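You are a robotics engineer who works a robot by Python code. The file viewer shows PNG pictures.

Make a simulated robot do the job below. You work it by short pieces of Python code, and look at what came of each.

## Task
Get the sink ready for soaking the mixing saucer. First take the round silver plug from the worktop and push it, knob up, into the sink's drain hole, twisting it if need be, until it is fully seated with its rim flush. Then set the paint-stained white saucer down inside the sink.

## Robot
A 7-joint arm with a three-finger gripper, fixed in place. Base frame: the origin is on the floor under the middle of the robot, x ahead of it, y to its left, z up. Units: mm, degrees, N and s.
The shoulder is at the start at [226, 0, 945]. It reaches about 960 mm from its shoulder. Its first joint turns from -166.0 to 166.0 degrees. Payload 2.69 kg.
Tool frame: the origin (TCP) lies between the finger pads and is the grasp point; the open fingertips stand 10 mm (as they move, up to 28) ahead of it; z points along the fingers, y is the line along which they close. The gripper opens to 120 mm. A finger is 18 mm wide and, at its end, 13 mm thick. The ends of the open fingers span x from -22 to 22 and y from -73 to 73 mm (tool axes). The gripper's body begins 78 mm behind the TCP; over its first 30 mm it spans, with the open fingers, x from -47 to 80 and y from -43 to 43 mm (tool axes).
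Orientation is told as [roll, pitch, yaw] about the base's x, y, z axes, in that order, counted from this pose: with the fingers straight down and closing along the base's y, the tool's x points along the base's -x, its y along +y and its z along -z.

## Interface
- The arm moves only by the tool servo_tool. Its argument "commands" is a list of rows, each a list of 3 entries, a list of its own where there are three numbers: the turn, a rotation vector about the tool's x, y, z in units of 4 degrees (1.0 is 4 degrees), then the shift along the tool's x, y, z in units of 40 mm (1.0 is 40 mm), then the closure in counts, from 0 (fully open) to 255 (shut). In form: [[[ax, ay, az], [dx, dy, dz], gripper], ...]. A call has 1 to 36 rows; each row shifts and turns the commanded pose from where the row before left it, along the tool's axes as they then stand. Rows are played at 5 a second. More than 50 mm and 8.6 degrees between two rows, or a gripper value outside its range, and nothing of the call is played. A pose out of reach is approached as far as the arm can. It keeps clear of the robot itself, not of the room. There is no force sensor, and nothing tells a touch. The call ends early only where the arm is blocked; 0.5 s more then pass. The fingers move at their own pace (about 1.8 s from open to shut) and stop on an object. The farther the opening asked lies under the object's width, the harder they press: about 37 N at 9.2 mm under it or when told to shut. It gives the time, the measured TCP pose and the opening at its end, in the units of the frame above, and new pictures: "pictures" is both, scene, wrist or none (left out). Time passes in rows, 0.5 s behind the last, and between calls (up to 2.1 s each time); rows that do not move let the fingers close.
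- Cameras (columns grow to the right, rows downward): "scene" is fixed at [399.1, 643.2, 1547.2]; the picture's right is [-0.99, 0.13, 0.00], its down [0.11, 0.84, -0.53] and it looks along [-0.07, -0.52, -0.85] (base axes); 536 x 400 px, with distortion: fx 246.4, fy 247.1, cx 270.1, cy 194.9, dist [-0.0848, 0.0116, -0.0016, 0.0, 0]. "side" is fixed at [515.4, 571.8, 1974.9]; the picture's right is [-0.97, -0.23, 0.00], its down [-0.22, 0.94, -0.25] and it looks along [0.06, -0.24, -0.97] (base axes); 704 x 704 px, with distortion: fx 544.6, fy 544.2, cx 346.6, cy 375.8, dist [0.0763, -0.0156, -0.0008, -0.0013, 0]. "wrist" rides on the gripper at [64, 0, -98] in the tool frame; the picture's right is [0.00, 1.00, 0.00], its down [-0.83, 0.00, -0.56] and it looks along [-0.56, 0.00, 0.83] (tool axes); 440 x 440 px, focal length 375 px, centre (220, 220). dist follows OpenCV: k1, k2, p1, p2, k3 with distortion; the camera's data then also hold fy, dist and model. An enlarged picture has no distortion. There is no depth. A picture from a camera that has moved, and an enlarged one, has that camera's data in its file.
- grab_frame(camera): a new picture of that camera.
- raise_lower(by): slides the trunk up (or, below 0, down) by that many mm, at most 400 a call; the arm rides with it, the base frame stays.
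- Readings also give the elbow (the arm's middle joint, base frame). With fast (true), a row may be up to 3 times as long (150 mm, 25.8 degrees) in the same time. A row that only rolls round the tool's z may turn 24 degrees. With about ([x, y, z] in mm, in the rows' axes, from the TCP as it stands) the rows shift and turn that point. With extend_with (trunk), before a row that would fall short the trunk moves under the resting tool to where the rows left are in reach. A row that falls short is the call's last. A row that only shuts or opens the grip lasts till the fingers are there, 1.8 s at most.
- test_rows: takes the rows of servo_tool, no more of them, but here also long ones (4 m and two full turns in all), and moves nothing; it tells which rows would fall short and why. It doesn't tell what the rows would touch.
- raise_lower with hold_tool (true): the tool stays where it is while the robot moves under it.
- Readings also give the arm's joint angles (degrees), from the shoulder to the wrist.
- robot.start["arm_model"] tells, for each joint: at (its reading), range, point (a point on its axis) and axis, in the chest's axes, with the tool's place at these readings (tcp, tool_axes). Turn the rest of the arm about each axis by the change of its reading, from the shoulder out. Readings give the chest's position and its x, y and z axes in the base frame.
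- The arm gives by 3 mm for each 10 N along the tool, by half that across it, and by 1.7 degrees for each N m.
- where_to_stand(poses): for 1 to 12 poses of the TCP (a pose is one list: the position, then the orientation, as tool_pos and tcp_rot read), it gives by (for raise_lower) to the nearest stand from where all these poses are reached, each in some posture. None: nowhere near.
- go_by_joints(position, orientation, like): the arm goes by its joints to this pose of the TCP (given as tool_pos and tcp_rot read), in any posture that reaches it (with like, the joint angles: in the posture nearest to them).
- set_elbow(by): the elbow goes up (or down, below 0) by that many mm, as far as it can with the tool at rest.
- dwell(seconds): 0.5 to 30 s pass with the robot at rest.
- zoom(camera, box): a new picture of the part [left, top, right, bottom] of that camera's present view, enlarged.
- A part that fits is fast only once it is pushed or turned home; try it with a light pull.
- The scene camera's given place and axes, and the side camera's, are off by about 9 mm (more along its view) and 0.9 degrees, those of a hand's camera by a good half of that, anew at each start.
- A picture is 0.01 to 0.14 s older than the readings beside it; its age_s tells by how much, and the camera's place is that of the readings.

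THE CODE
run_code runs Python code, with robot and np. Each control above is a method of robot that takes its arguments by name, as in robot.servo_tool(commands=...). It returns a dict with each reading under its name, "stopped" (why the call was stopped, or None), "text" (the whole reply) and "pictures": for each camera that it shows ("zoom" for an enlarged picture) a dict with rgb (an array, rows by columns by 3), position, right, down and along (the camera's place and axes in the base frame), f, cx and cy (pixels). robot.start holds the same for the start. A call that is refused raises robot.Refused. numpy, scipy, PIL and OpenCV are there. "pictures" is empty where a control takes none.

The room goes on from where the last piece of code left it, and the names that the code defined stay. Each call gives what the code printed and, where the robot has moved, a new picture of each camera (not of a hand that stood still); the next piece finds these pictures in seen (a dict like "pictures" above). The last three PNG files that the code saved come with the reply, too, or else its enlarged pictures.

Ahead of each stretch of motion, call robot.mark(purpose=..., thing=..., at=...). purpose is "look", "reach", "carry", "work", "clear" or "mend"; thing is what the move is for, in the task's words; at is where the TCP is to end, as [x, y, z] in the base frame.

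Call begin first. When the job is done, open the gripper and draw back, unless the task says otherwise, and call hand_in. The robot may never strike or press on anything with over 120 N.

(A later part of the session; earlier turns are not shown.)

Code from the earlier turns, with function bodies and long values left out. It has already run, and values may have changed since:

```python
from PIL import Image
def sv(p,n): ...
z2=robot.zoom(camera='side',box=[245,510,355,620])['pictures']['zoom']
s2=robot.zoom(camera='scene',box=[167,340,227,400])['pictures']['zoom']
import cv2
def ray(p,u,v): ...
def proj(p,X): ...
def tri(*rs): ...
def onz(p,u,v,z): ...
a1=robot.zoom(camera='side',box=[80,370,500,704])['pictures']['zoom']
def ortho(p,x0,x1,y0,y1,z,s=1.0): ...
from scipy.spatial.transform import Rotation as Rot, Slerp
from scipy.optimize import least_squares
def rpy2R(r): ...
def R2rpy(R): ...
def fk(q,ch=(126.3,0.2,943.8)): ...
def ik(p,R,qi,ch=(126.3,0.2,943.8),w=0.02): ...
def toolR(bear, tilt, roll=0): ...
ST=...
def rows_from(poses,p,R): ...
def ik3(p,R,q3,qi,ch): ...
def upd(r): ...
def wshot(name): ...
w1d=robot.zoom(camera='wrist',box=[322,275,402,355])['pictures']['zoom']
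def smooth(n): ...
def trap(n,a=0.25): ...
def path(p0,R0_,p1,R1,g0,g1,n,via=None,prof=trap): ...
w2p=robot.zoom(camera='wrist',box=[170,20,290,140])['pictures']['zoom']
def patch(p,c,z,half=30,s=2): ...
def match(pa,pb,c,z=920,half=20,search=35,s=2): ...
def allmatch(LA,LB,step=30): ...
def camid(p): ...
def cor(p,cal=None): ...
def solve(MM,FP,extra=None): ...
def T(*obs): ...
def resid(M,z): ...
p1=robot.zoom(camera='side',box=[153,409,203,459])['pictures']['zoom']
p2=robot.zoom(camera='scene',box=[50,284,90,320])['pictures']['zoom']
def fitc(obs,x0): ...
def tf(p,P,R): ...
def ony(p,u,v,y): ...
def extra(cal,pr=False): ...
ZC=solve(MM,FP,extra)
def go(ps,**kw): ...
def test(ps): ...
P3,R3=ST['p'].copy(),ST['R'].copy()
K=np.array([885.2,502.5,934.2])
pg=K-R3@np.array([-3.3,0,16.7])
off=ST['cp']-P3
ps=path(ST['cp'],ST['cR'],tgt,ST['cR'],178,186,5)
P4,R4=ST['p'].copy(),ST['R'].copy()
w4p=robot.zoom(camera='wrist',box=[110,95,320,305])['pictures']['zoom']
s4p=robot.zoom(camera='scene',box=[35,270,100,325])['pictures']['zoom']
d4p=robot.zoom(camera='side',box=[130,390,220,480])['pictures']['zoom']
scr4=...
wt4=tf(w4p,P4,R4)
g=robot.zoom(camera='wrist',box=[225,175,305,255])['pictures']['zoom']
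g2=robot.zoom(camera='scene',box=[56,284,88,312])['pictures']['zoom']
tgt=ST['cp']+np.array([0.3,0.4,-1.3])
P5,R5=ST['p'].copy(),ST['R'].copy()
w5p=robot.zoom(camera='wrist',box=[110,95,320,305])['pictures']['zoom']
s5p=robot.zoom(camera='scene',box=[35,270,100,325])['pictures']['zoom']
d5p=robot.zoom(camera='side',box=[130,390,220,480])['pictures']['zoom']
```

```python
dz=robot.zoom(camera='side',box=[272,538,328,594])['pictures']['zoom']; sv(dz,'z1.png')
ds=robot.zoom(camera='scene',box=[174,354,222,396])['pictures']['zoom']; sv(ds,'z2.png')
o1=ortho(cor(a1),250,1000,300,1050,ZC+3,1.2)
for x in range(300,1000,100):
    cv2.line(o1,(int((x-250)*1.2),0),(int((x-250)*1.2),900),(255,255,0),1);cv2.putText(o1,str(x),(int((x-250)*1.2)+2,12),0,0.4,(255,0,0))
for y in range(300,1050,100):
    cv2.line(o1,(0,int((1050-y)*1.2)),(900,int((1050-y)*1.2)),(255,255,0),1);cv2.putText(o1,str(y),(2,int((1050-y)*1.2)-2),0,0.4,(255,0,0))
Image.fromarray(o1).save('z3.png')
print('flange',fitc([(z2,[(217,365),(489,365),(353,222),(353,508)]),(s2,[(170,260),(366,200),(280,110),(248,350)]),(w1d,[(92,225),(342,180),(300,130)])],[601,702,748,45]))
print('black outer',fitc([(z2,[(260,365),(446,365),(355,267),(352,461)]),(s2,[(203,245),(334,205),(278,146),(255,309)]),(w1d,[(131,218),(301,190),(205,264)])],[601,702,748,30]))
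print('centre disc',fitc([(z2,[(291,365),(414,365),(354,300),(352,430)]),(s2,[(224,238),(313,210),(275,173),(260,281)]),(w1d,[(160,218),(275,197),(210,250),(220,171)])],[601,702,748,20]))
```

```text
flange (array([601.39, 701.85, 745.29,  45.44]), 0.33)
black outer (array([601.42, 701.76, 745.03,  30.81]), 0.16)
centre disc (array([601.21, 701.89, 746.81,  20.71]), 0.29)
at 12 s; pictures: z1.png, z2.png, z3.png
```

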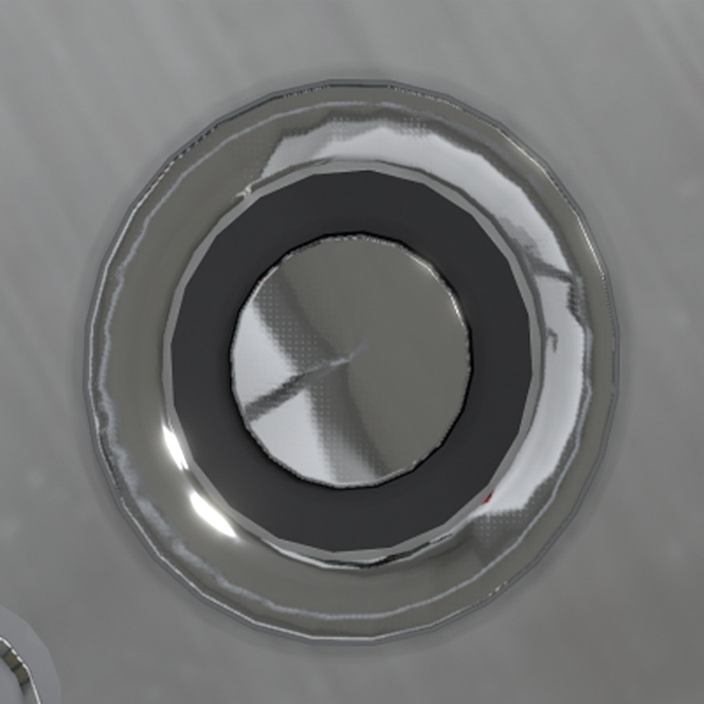

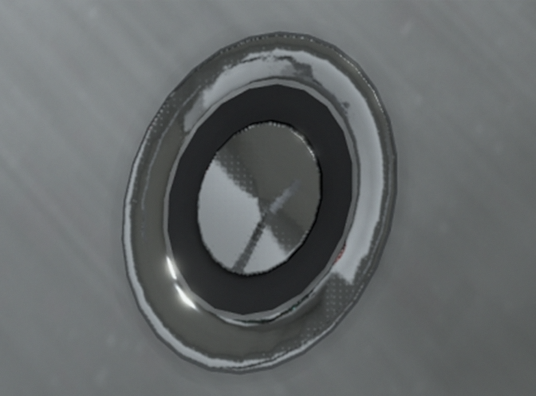

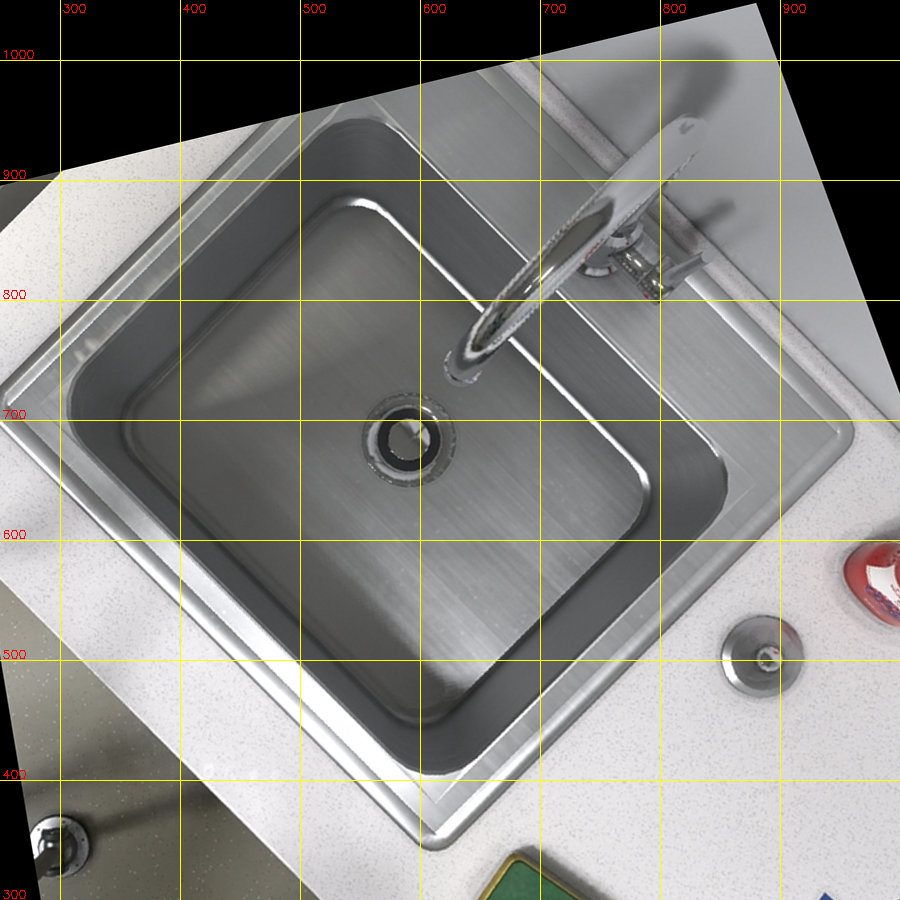

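```python
DR=np.array([601.3,701.8,745.2])
PLUGB=R5.T@(np.array([885.8,503.0,ZC])-P5);print('plug foot in tool',PLUGB)
Rd=toolR(66,31.2,180)
robot.mark(purpose='carry',thing='round silver plug',at=[float(x) for x in DR-Rd@PLUGB])
c=ST['cp'].copy()
ps=path(c,ST['cR'],c+[-22,0,42],toolR(39,31.2,180),255,255,6,via=c+[-1,0,32])
test(ps)
r=go(ps)
W6=wshot('lift');P6,R6=ST['p'].copy(),ST['R'].copy()
w6p=robot.zoom(camera='wrist',box=[110,95,320,305])['pictures']['zoom']; sv(w6p,'z1.png')
s6p=robot.zoom(camera='scene',box=[25,270,100,330])['pictures']['zoom']; sv(s6p,'z2.png')
d6p=robot.zoom(camera='side',box=[135,395,225,485])['pictures']['zoom']; sv(d6p,'z3.png')
```

```text
plug foot in tool [-13.69   0.65  36.56]
every row is in reach
clock: 13.7 | tool_pos: [860.0, 497.1, 990.7] | tcp_rot: [0.1, 31.3, -141.1] | grip_width: 19.8 | joint angles: [-18.2, 101.5, -82.5, 38.9, -98.8, 74.0, 19.5] | elbow: [548.2, 145.2, 1105.3] | joints allow a turn about the tool's z of: [150.0, -190.0] | trunk travel left (down, up): [-607.0, 7.0] | chest position: [126.0, 0.7, 1029.5] | chest axes: [[1.0, 0.0, -0.0001], [0.0, 1.0, 0.0001], [0.0001, -0.0001, 1.0]] | stopped: None
cmd [859.54 497.59 988.73] err [ 0.46 -0.49  1.97] [-0.   -0.13 -0.15]
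at 14 s; pictures: scene, wrist, side, z1.png, z2.png, z3.png
```

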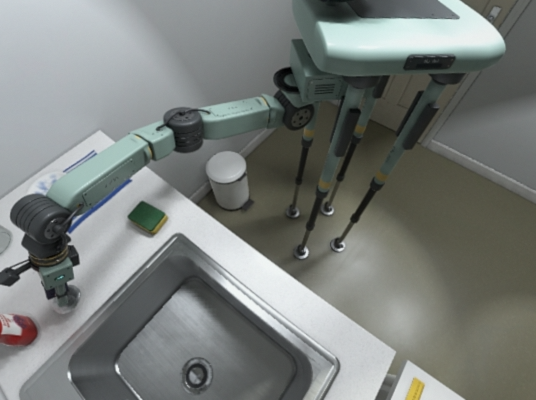

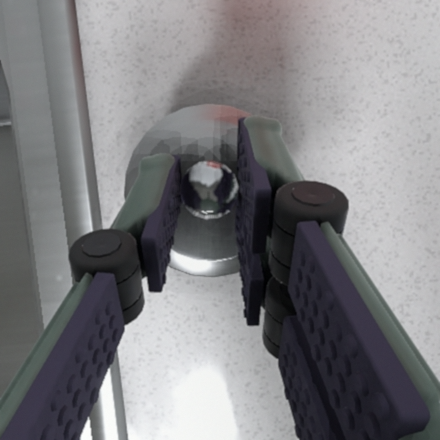

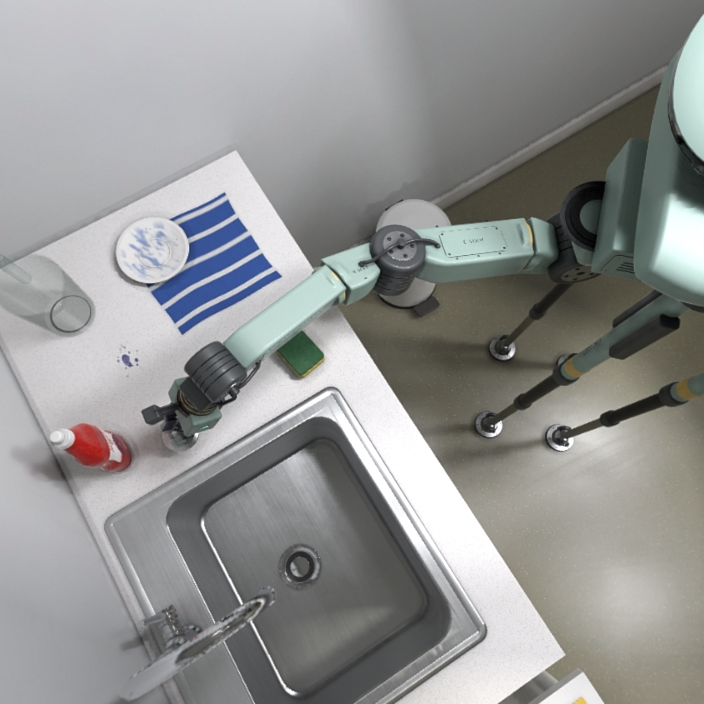

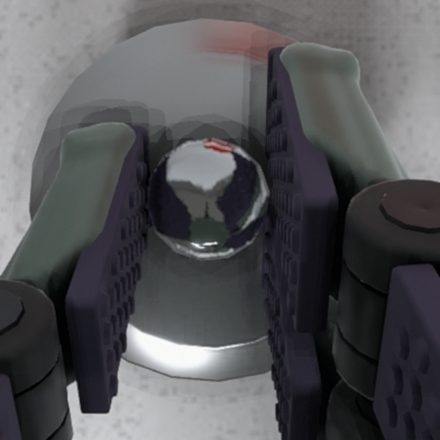

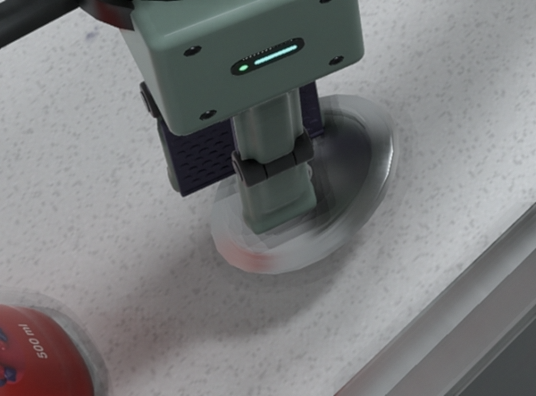

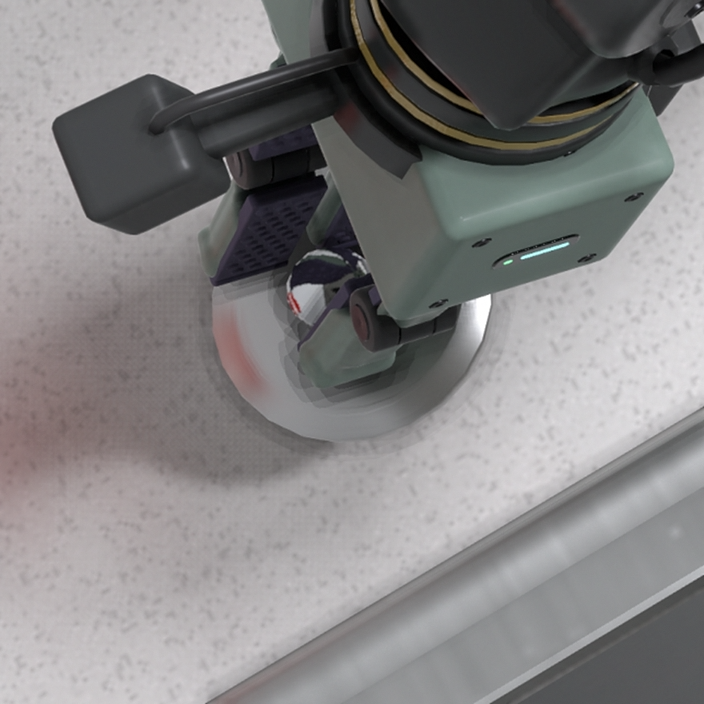

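```python
def bez(pts,s):
    pts=[np.array(p,float) for p in pts]
    while len(pts)>1: pts=[a*(1-s)+b*s for a,b in zip(pts[:-1],pts[1:])]
    return pts[0]
def bpath(pts,Ra,Rb,g0,g1,n,rs=None,gs=None):
    S=np.linspace(0,1,400);C=np.array([bez(pts,s) for s in S]);L=np.r_[0,np.cumsum(np.linalg.norm(np.diff(C,axis=0),axis=1))];L/=L[-1]
    rv=Rot.from_matrix(Ra.T@Rb).as_rotvec();out=[]
    for s in trap(n):
        a=rs(s) if rs else s;b=gs(s) if gs else s
        out.append((bez(pts,np.interp(s,L,S)),Ra@Rot.from_rotvec(rv*a).as_matrix(),g0+(g1-g0)*b))
    return out
def sim(ps,every=2):
    q=ST['q'].copy()
    for i,(P,Q,g) in enumerate(ps):
        q,e=ik(P,Q,q,ST['ch'])
        if i%every==0 or i==len(ps)-1:
            k=fk(q,ST['ch'])[2];print(np.round(P),np.round(q),round(e,1),'el',np.round(k[3]),'wr',np.round(k[5]))
    return q
seat=DR-Rd@PLUGB
above=seat+[0,0,22]-np.array([0,0,2])
ps=bpath([ST['cp'],[720,560,1010],[600,660,930],above],ST['cR'],Rd,255,255,20)
test(ps+[(seat-[0,0,15],Rd,255)]);sim(ps+[(seat-[0,0,8],Rd,255)])
```

```text
every row is in reach
[857. 499. 989.] [-18. 101. -82.  40. -99.  74.  20.] 0.0 el [ 551.  141. 1105.] wr [ 762.  422. 1190.]
[837. 508. 991.] [-16. 102. -82.  45. -99.  75.  22.] 0.0 el [ 553.  134. 1107.] wr [ 744.  429. 1193.]
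[798. 528. 992.] [-15. 102. -82.  53. -99.  75.  27.] 0.0 el [ 555.  128. 1108.] wr [ 709.  444. 1193.]
[750. 556. 984.] [-16. 101. -83.  59. -99.  75.  30.] 0.0 el [ 554.  132. 1106.] wr [ 667.  467. 1186.]
[706. 585. 968.] [ -18.  101.  -83.   63. -100.   74.   33.] 0.0 el [ 550.  145. 1099.] wr [ 628.  491. 1170.]
[666. 615. 943.] [ -21.   99.  -85.   65. -101.   72.   35.] 0.0 el [ 544.  163. 1088.] wr [ 595.  516. 1145.]
[633. 644. 910.] [ -25.   96.  -86.   65. -103.   70.   35.] 0.0 el [ 536.  183. 1071.] wr [ 569.  541. 1111.]
[610. 671. 867.] [ -29.   93.  -88.   63. -105.   66.   33.] 0.0 el [ 525.  203. 1049.] wr [ 552.  564. 1068.]
[600. 688. 827.] [ -31.   90.  -89.   59. -106.   63.   30.] 0.0 el [ 515.  218. 1027.] wr [ 547.  578. 1029.]
[598. 695. 806.] [ -33.   88.  -90.   57. -106.   61.   28.] 0.0 el [ 510.  224. 1016.] wr [ 548.  583. 1008.]
[598. 695. 776.] [ -33.   85.  -91.   56. -107.   58.   28.] 0.0 el [ 508.  225. 1000.] wr [548. 584. 977.]
at 14 s; pictures: scene, wrist, side
```

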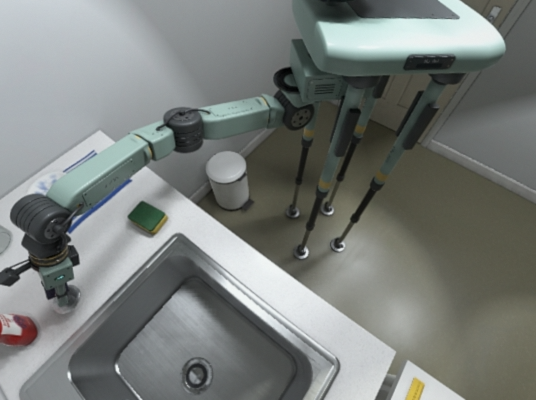

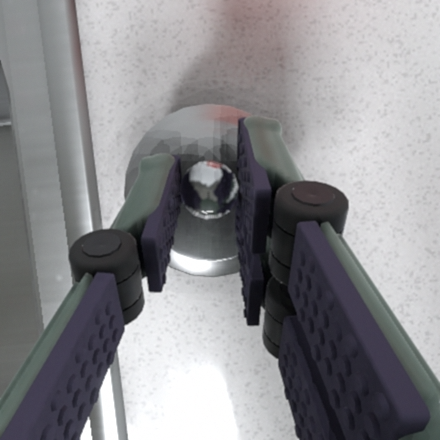

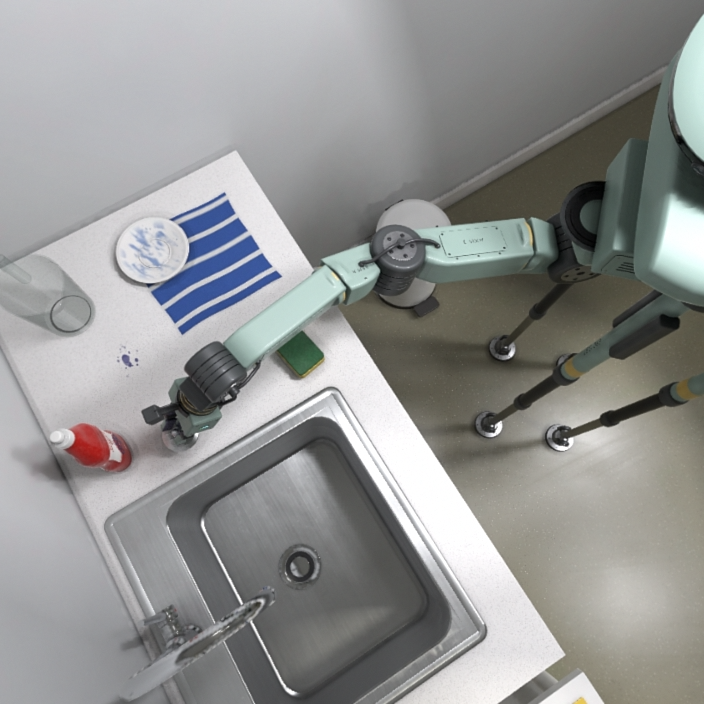

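```python
r=go(ps)
W7=wshot('above');P7,R7=ST['p'].copy(),ST['R'].copy()
w7p=robot.zoom(camera='wrist',box=[90,60,330,300])['pictures']['zoom']; sv(w7p,'z1.png')
s7p=robot.zoom(camera='scene',box=[150,310,250,400])['pictures']['zoom']; sv(s7p,'z2.png')
d7p=robot.zoom(camera='side',box=[255,490,375,610])['pictures']['zoom']; sv(d7p,'z3.png')
print('plug foot',P7+R7@PLUGB)
```

```text
clock: 18.0 | tool_pos: [600.0, 696.5, 806.2] | tcp_rot: [0.1, 31.5, -114.0] | grip_width: 19.8 | joint angles: [-32.9, 87.9, -89.7, 56.2, -105.7, 60.4, 26.9] | elbow: [509.1, 222.4, 1014.5] | joints allow a turn about the tool's z of: [150.0, -200.0] | trunk travel left (down, up): [-607.0, 7.0] | chest position: [125.3, 0.8, 1026.8] | chest axes: [[1.0, 0.0, 0.0], [0.0, 1.0, -0.0001], [0.0, 0.0001, 1.0]] | stopped: None
cmd [597.76 695.46 803.56] err [2.24 1.04 2.64] [ 0.24 -0.2  -0.05]
plug foot [603.68 702.99 767.88]
at 18 s; pictures: scene, wrist, side, z1.png, z2.png, z3.png
```

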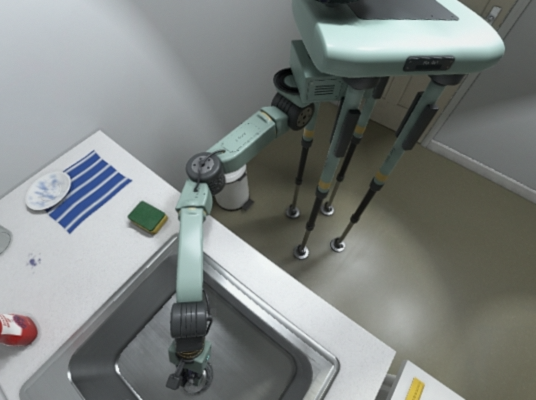

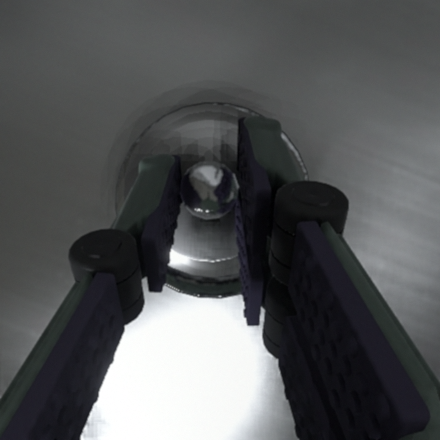

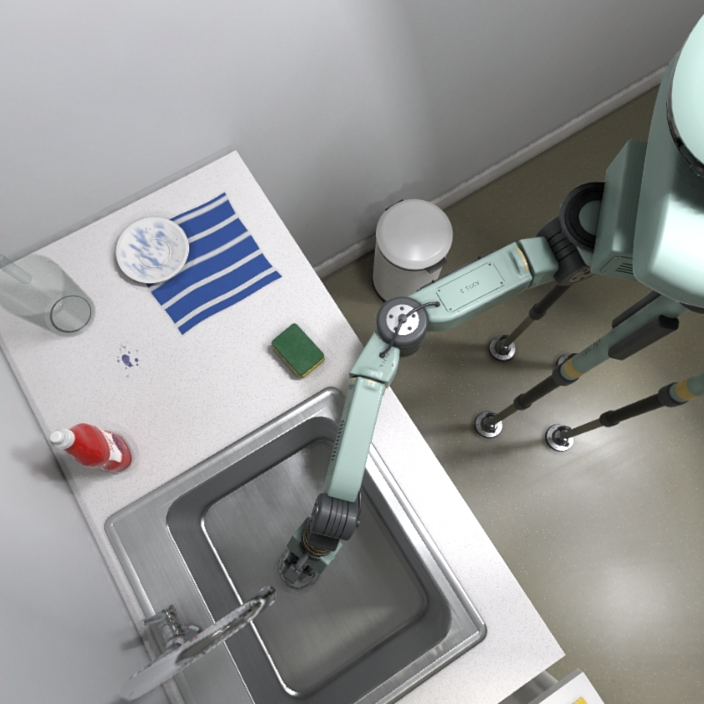

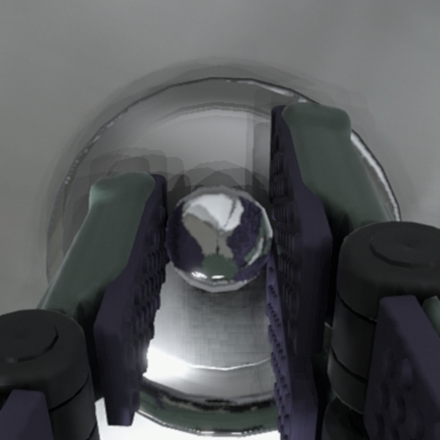

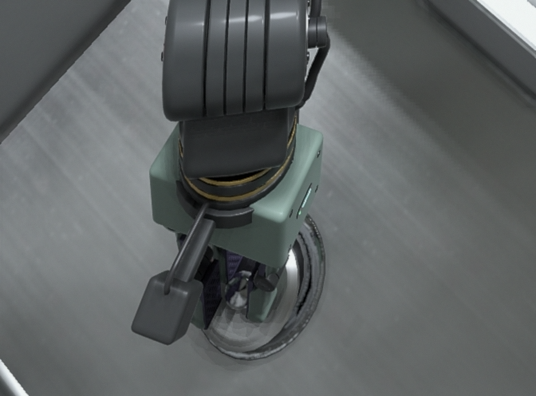

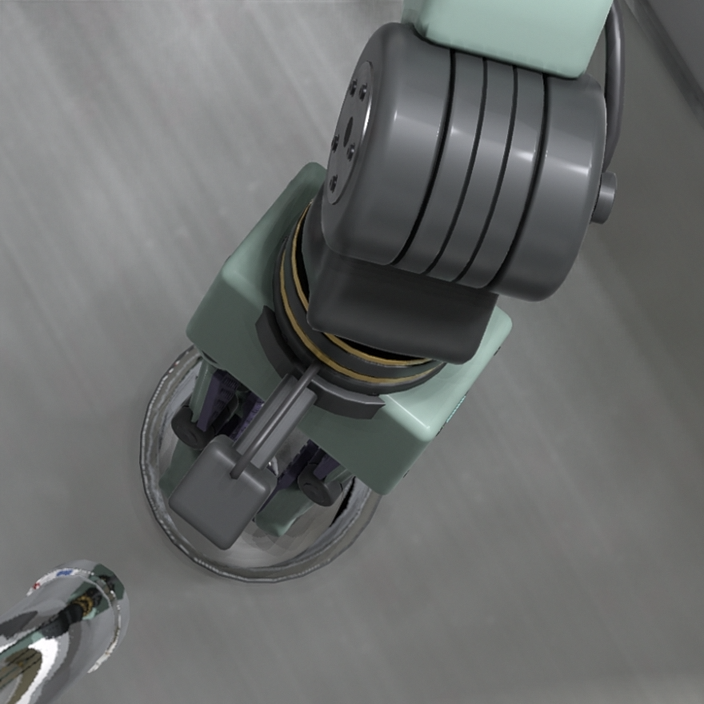

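```python
def circ(p,c,r,col,img,n=(0,0,1),sc=1):
    n=np.array(n,float);a=np.cross(n,[0,1,0]);a/=np.linalg.norm(a);b=np.cross(n,a)
    t=np.linspace(0,2*np.pi,72,endpoint=False);X=np.array(c)+r*(np.outer(np.cos(t),a)+np.outer(np.sin(t),b))
    U=proj(cor(p),X).T*sc
    for u in U: cv2.circle(img,(int(round(u[0])),int(round(u[1]))),1,col,-1)
def big(p,sc=2,gam=1):
    im=cv2.resize(np.asarray(p['rgb']).astype('uint8'),None,fx=sc,fy=sc,interpolation=cv2.INTER_CUBIC)
    return (255*(im/255.)**gam).astype('uint8')
fl=fitc([(w7p,[(222,77),(90,143),(398,210),(375,160),(222,435),(150,420),(63,190)])],[601,702,745,45]);print(fl)
def fitr(obs,x0,rad):
    def f(x): return [np.linalg.norm(onz(cor(p),u,v,x[2])[:2]-x[:2])-rad for p,pts in obs for u,v in pts]
    r=least_squares(f,x0);return r.x,round(float(np.sqrt(np.mean(r.fun**2))),2)
fl=fitr([(w7p,[(222,77),(90,143),(398,210),(375,160),(222,435),(150,420),(63,190)])],[601,702,745],45.4);print('flange by wrist',fl)
dp=fitr([(w6p,[(205,19),(205,380),(80,76),(30,200),(135,366),(262,373)])],[866,502,955],33.7);print('disc',dp)
DISC=R6.T@(dp[0]-P6);print(DISC,'disc now',P7+R7@DISC)
im=big(w7p,2,0.7);circ(w7p,fl[0],45.4,(255,0,0),im,sc=2);circ(w7p,P7+R7@DISC,33.7,(0,255,0),im,sc=2);Image.fromarray(im).save('z1.png')
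im=big(s7p,2,0.7);circ(s7p,DR,45.4,(255,0,0),im,sc=2);circ(s7p,P7+R7@DISC,33.7,(0,255,0),im,sc=2);Image.fromarray(im).save('z2.png')
```

```text
(array([604.23, 697.87, 919.67,   0.  ]), 0.0)
flange by wrist (array([602.51, 700.03, 744.37]), 0.29)
disc (array([865.84, 501.55, 957.36]), 0.15)
[-11.05   0.15  32.3 ] disc now [603.22 703.23 772.89]
at 18 s; pictures: z1.png, z2.png
```

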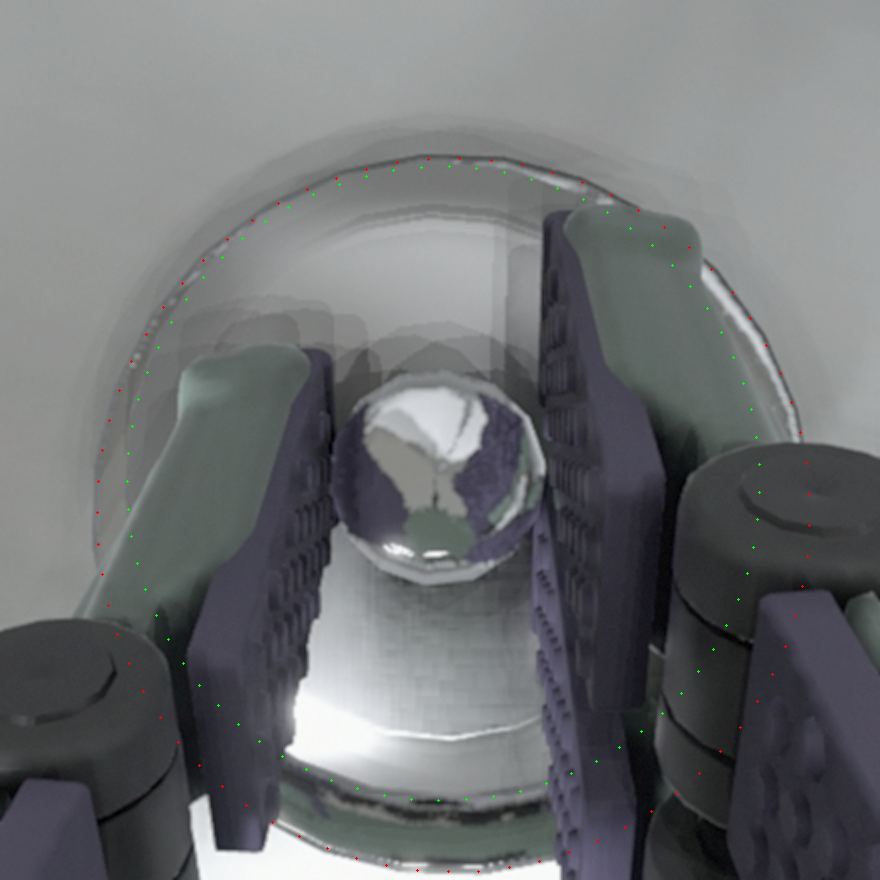

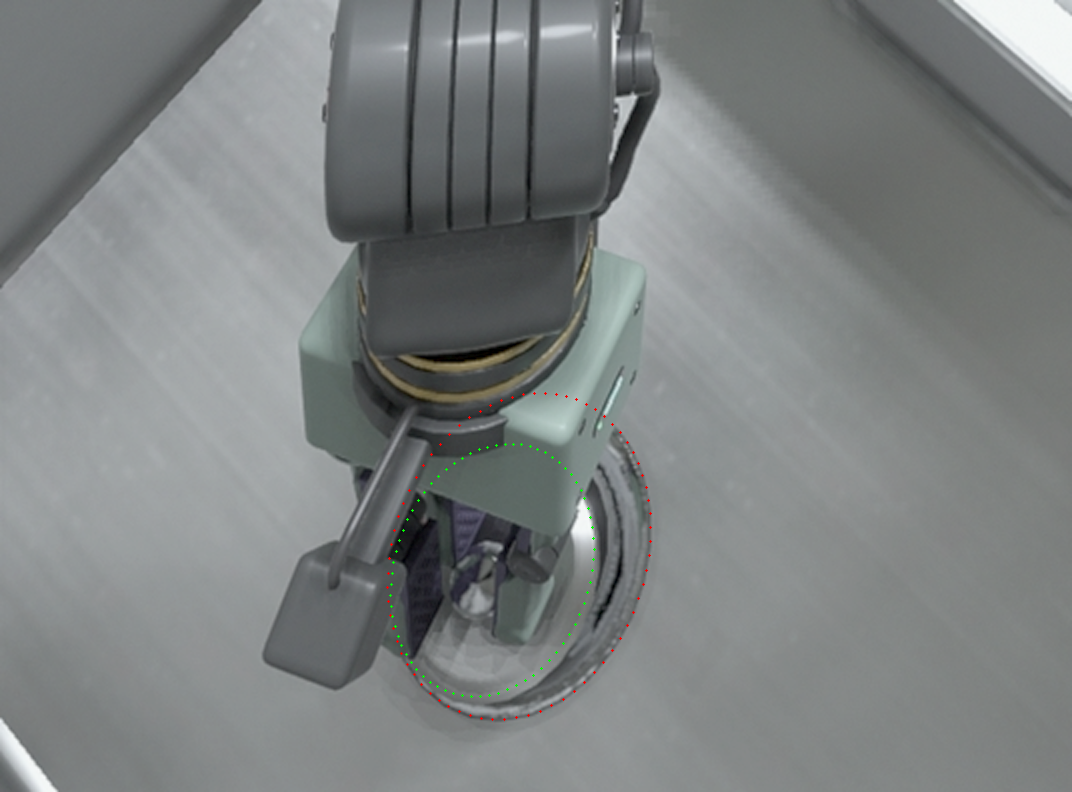

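```python
c=ST['cp'].copy();tgt=c+[-0.7,-3.2,-22]
robot.mark(purpose='work',thing='round silver plug into the drain hole',at=[float(x) for x in tgt+[2,1,-3]])
r=go(path(c,ST['cR'],tgt,ST['cR'],255,255,6,via=c+[-0.7,-3.2,-8]))
def look(n):
    W=wshot(n)
    w=robot.zoom(camera='wrist',box=[80,55,340,315])['pictures']['zoom']; Image.fromarray(big(w,2,0.7)).save('z1.png')
    s=robot.zoom(camera='scene',box=[165,340,235,400])['pictures']['zoom']; Image.fromarray(big(s,2,0.7)).save('z2.png')
    d=robot.zoom(camera='side',box=[270,535,335,600])['pictures']['zoom']; sv(d,'z3.png')
    print('disc if unmoved',ST['p']+ST['R']@DISC)
    return w,s,d,ST['p'].copy(),ST['R'].copy()
L8=look('mouth')
```

```text
clock: 19.6 | tool_pos: [597.8, 694.5, 785.1] | tcp_rot: [0.1, 31.5, -114.0] | grip_width: 19.8 | joint angles: [-32.4, 86.3, -90.8, 57.1, -106.9, 58.9, 27.9] | elbow: [508.8, 221.8, 1005.0] | joints allow a turn about the tool's z of: [150.0, -200.0] | trunk travel left (down, up): [-607.0, 7.0] | chest position: [125.3, 0.7, 1026.8] | chest axes: [[1.0, 0.0, 0.0], [0.0, 1.0, 0.0], [0.0, 0.0, 1.0]] | stopped: None
cmd [597.06 692.26 781.56] err [0.74 2.24 3.54] [ 0.24 -0.2  -0.05]
disc if unmoved [601.02 701.23 751.79]
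at 20 s; pictures: scene, wrist, side, z1.png, z2.png, z3.png
```

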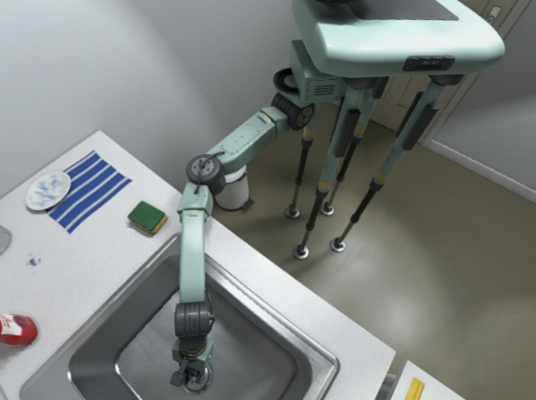

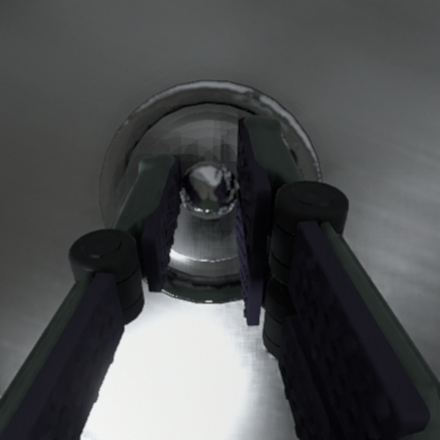

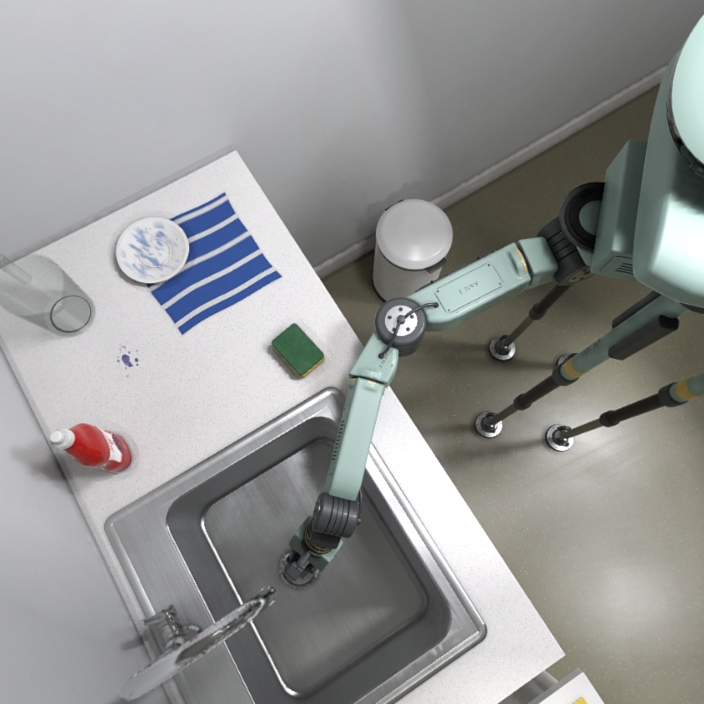

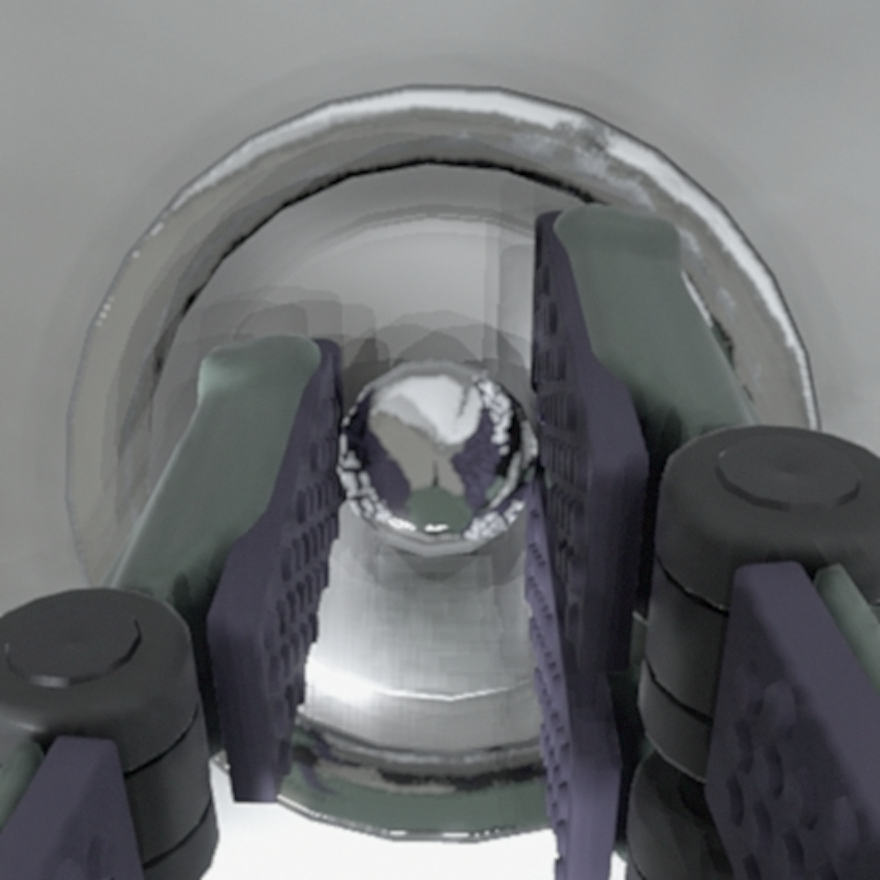

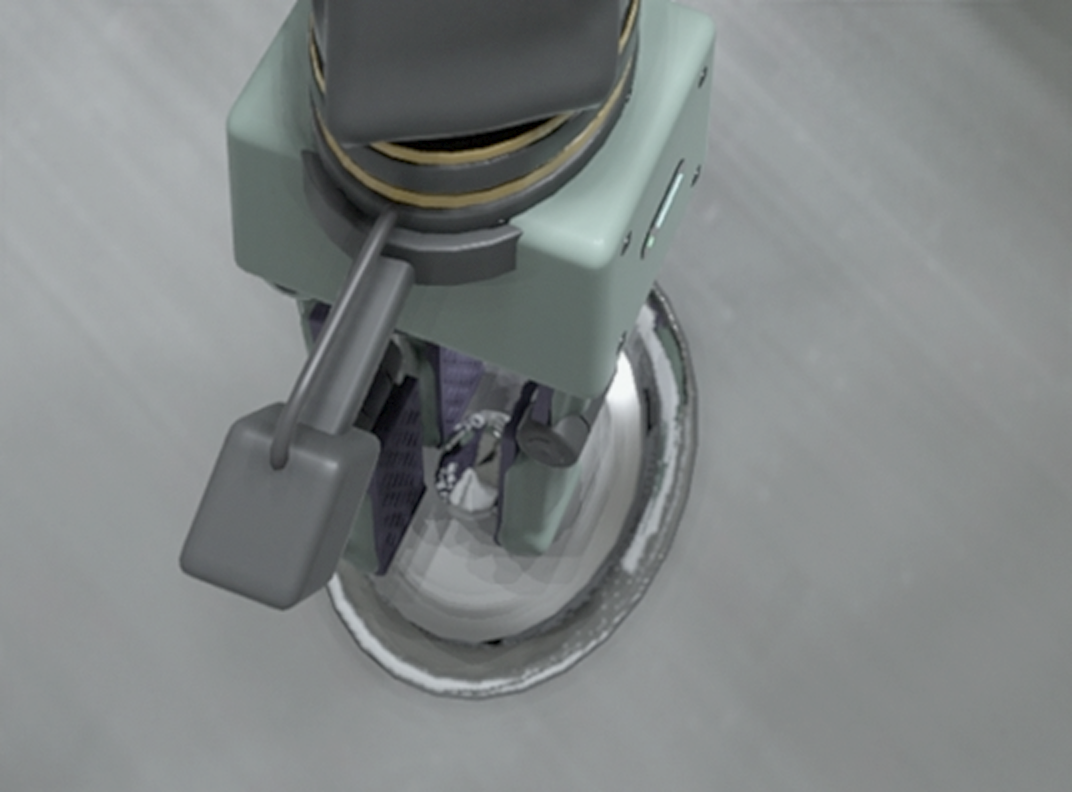

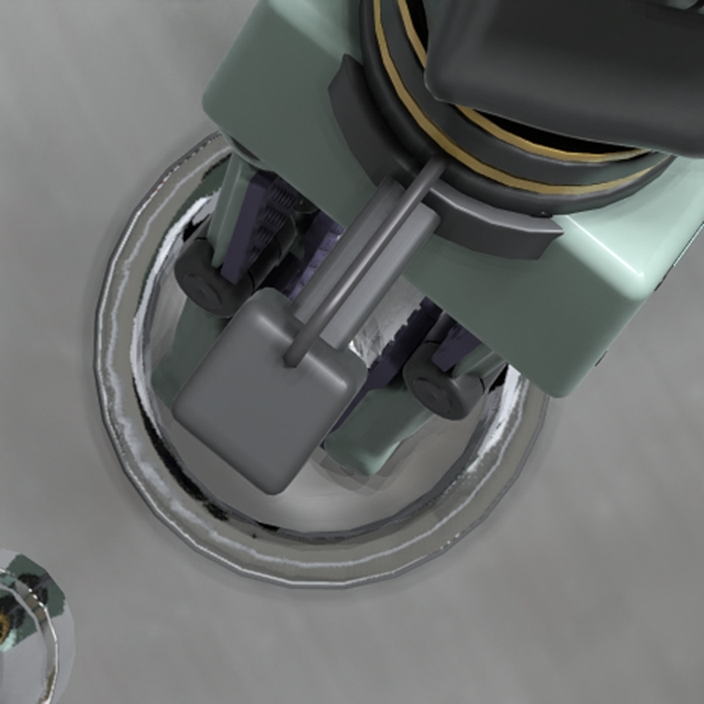

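```python
def flange(L,pts):
    w,s,d,P,R=L
    f=fitr([(w,[(u/2,v/2) for u,v in pts])],[601,702,745],45.4);print('flange',f,'disc-flange',P+R@DISC-f[0]);return f[0]
flange(L8,[(445,85),(178,200),(66,470),(700,190),(816,400),(445,840),(300,812)])
print('disc',fitr([(L8[0],[(u/2,v/2) for u,v in [(435,166),(240,243),(160,375),(440,750),(310,722),(600,207)]])],[601,702,750],33.7))
```

```text
flange (array([601.85, 699.8 , 743.14]), 0.18) disc-flange [-0.83  1.44  8.65]
disc (array([602.08, 700.46, 750.59]), 0.2)
at 20 s; pictures: none, as the robot has not moved
```

```python
c=ST['cp'].copy();tgt=c+[0.3,-0.8,-12]
r=go(path(c,ST['cR'],tgt,ST['cR'],255,255,6,via=c+[0.3,-0.8,-2]))
L9=look('push')
```

```text
clock: 20.9 | tool_pos: [597.8, 692.9, 781.3] | tcp_rot: [0.3, 32.0, -113.9] | grip_width: 19.8 | joint angles: [-32.3, 85.9, -91.1, 57.4, -107.7, 58.2, 28.4] | elbow: [512.3, 222.2, 1002.2] | joints allow a turn about the tool's z of: [150.0, -200.0] | trunk travel left (down, up): [-607.0, 7.0] | chest position: [124.8, 0.3, 1027.3] | chest axes: [[1.0, 0.0, 0.0011], [0.0, 1.0, 0.0011], [-0.0011, -0.0011, 1.0]] | stopped: None
cmd [597.36 691.46 769.56] err [ 0.44  1.44 11.74] [ 0.63 -0.56 -0.06]
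disc if unmoved [601.23 699.86 748.05]
at 21 s; pictures: scene, wrist, side, z1.png, z2.png, z3.png
```

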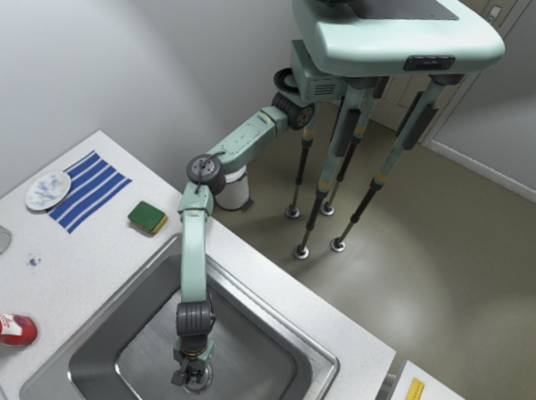

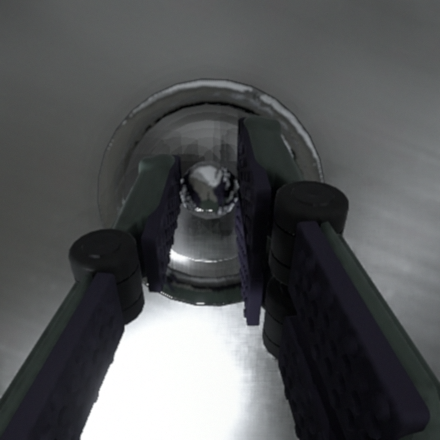

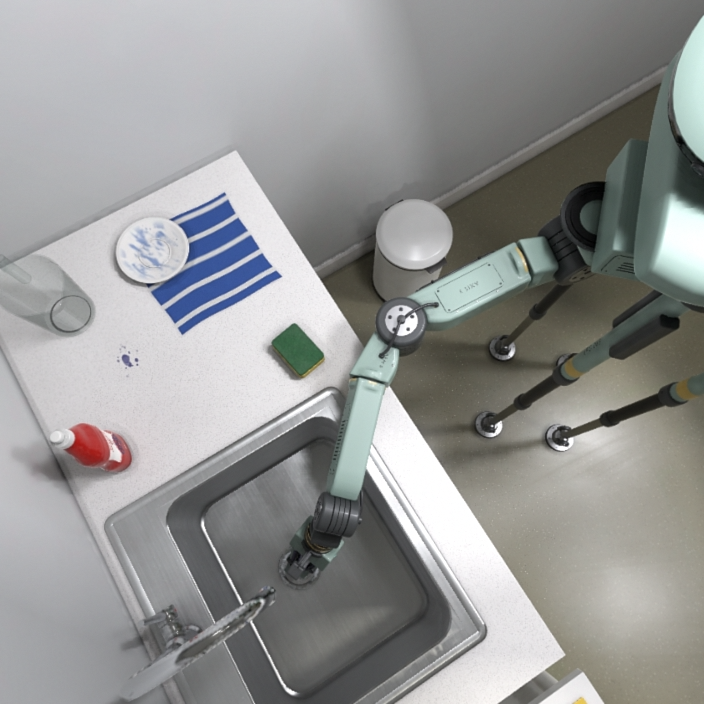

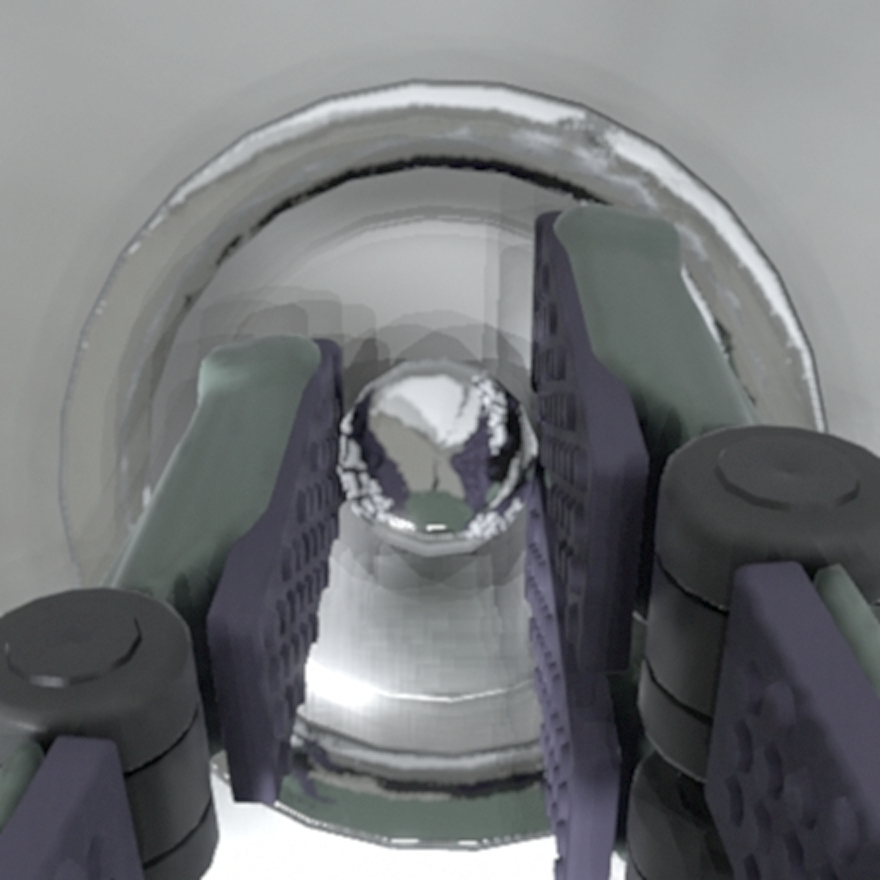

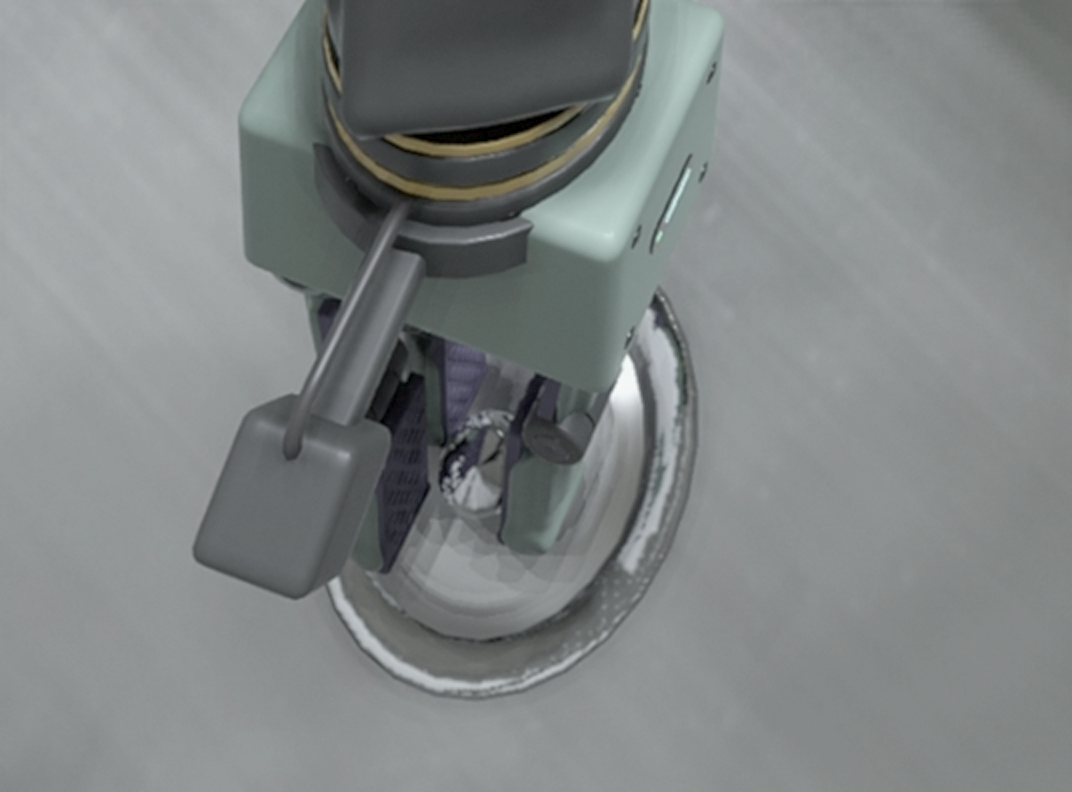

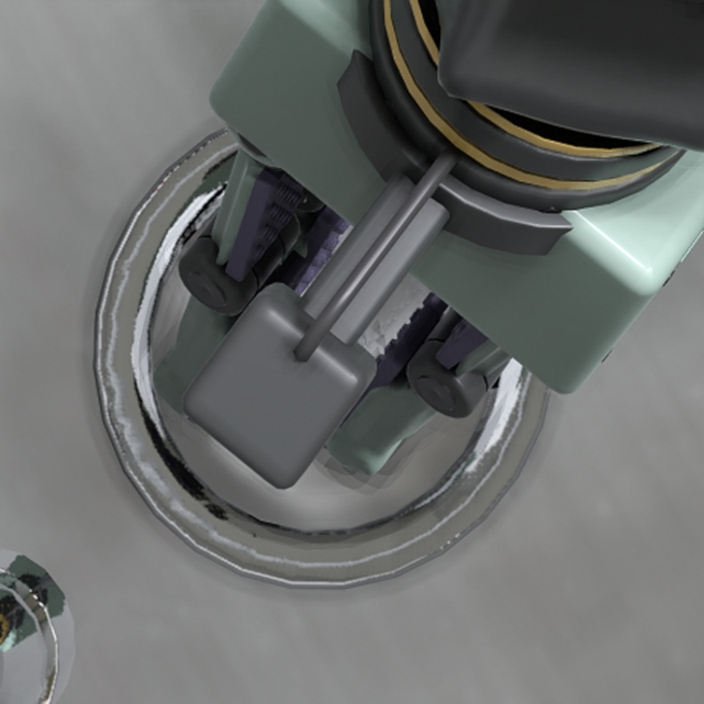

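```python
f9=flange(L9,[(445,79),(172,197),(60,470),(703,185),(823,400),(450,849),(300,819)])
d9=fitr([(L9[0],[(u/2,v/2) for u,v in [(435,167),(243,243),(162,375),(440,752),(310,724),(600,208)]])],[601,702,750],33.7);print(d9,d9[0]-f9)
def twist(ang,n,dz=0,cen=None):
    c,R=ST['cp'].copy(),ST['cR'].copy()
    cen=c+R@DISC if cen is None else cen
    out=[]
    for s in trap(n):
        Z=Rot.from_euler('z',ang*s,degrees=True).as_matrix()
        out.append((cen+Z@(c-cen)+[0,0,dz*s],Z@R,255))
    return out
ps=twist(-25,10,-1.5);test(ps);sim(ps,5)
```

```text
flange (array([601.4 , 698.95, 744.3 ]), 0.18) disc-flange [-0.17  0.9   3.76]
(array([601.61, 699.54, 749.24]), 0.19) [0.21 0.59 4.94]
every row is in reach
[597. 691. 770.] [ -32.   85.  -91.   57. -108.   58.   29.] 0.0 el [509. 222. 997.] wr [546. 581. 971.]
[596. 693. 769.] [ -36.   86.  -94.   56. -114.   63.   48.] 0.0 el [ 495.  239. 1003.] wr [518. 599. 970.]
[595. 693. 768.] [ -39.   87.  -95.   53. -116.   66.   58.] 0.0 el [ 482.  254. 1005.] wr [503. 613. 969.]
at 21 s; pictures: scene, wrist, side
```

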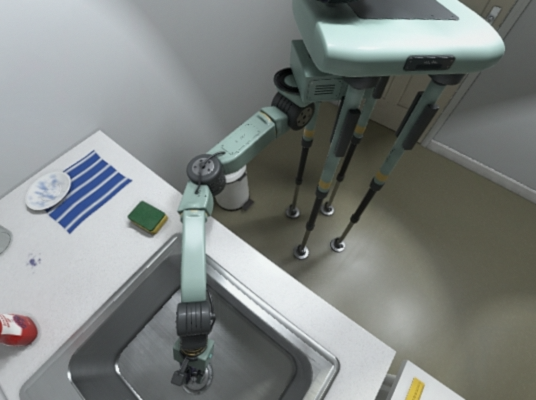

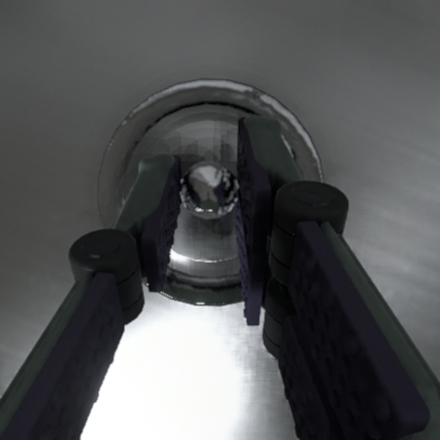

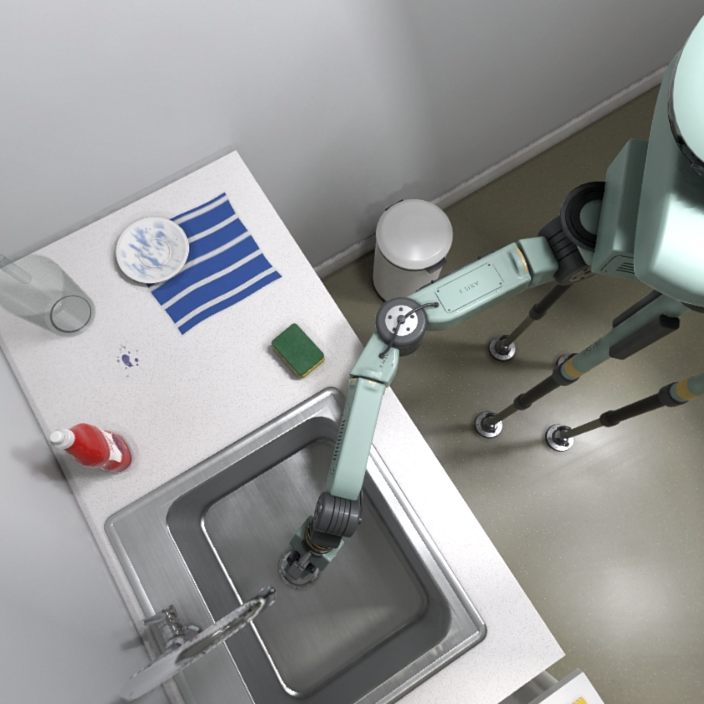

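```python
r=go(ps)
L10=look('twist')
```

```text
clock: 23.2 | tool_pos: [599.0, 696.1, 782.4] | tcp_rot: [0.9, 32.6, -137.8] | grip_width: 19.8 | joint angles: [-39.3, 87.8, -94.9, 53.0, -116.4, 66.0, 57.6] | elbow: [482.2, 257.5, 1012.3] | joints allow a turn about the tool's z of: [120.0, -230.0] | trunk travel left (down, up): [-607.0, 7.0] | chest position: [125.0, 0.4, 1027.1] | chest axes: [[1.0, 0.0, 0.0009], [0.0, 1.0, 0.001], [-0.0009, -0.001, 1.0]] | stopped: None
cmd [594.86 693.39 768.06] err [ 4.14  2.71 14.34] [ 0.36 -1.55  0.72]
disc if unmoved [605.44 701.05 749.24]
at 23 s; pictures: scene, wrist, side, z1.png, z2.png, z3.png
```

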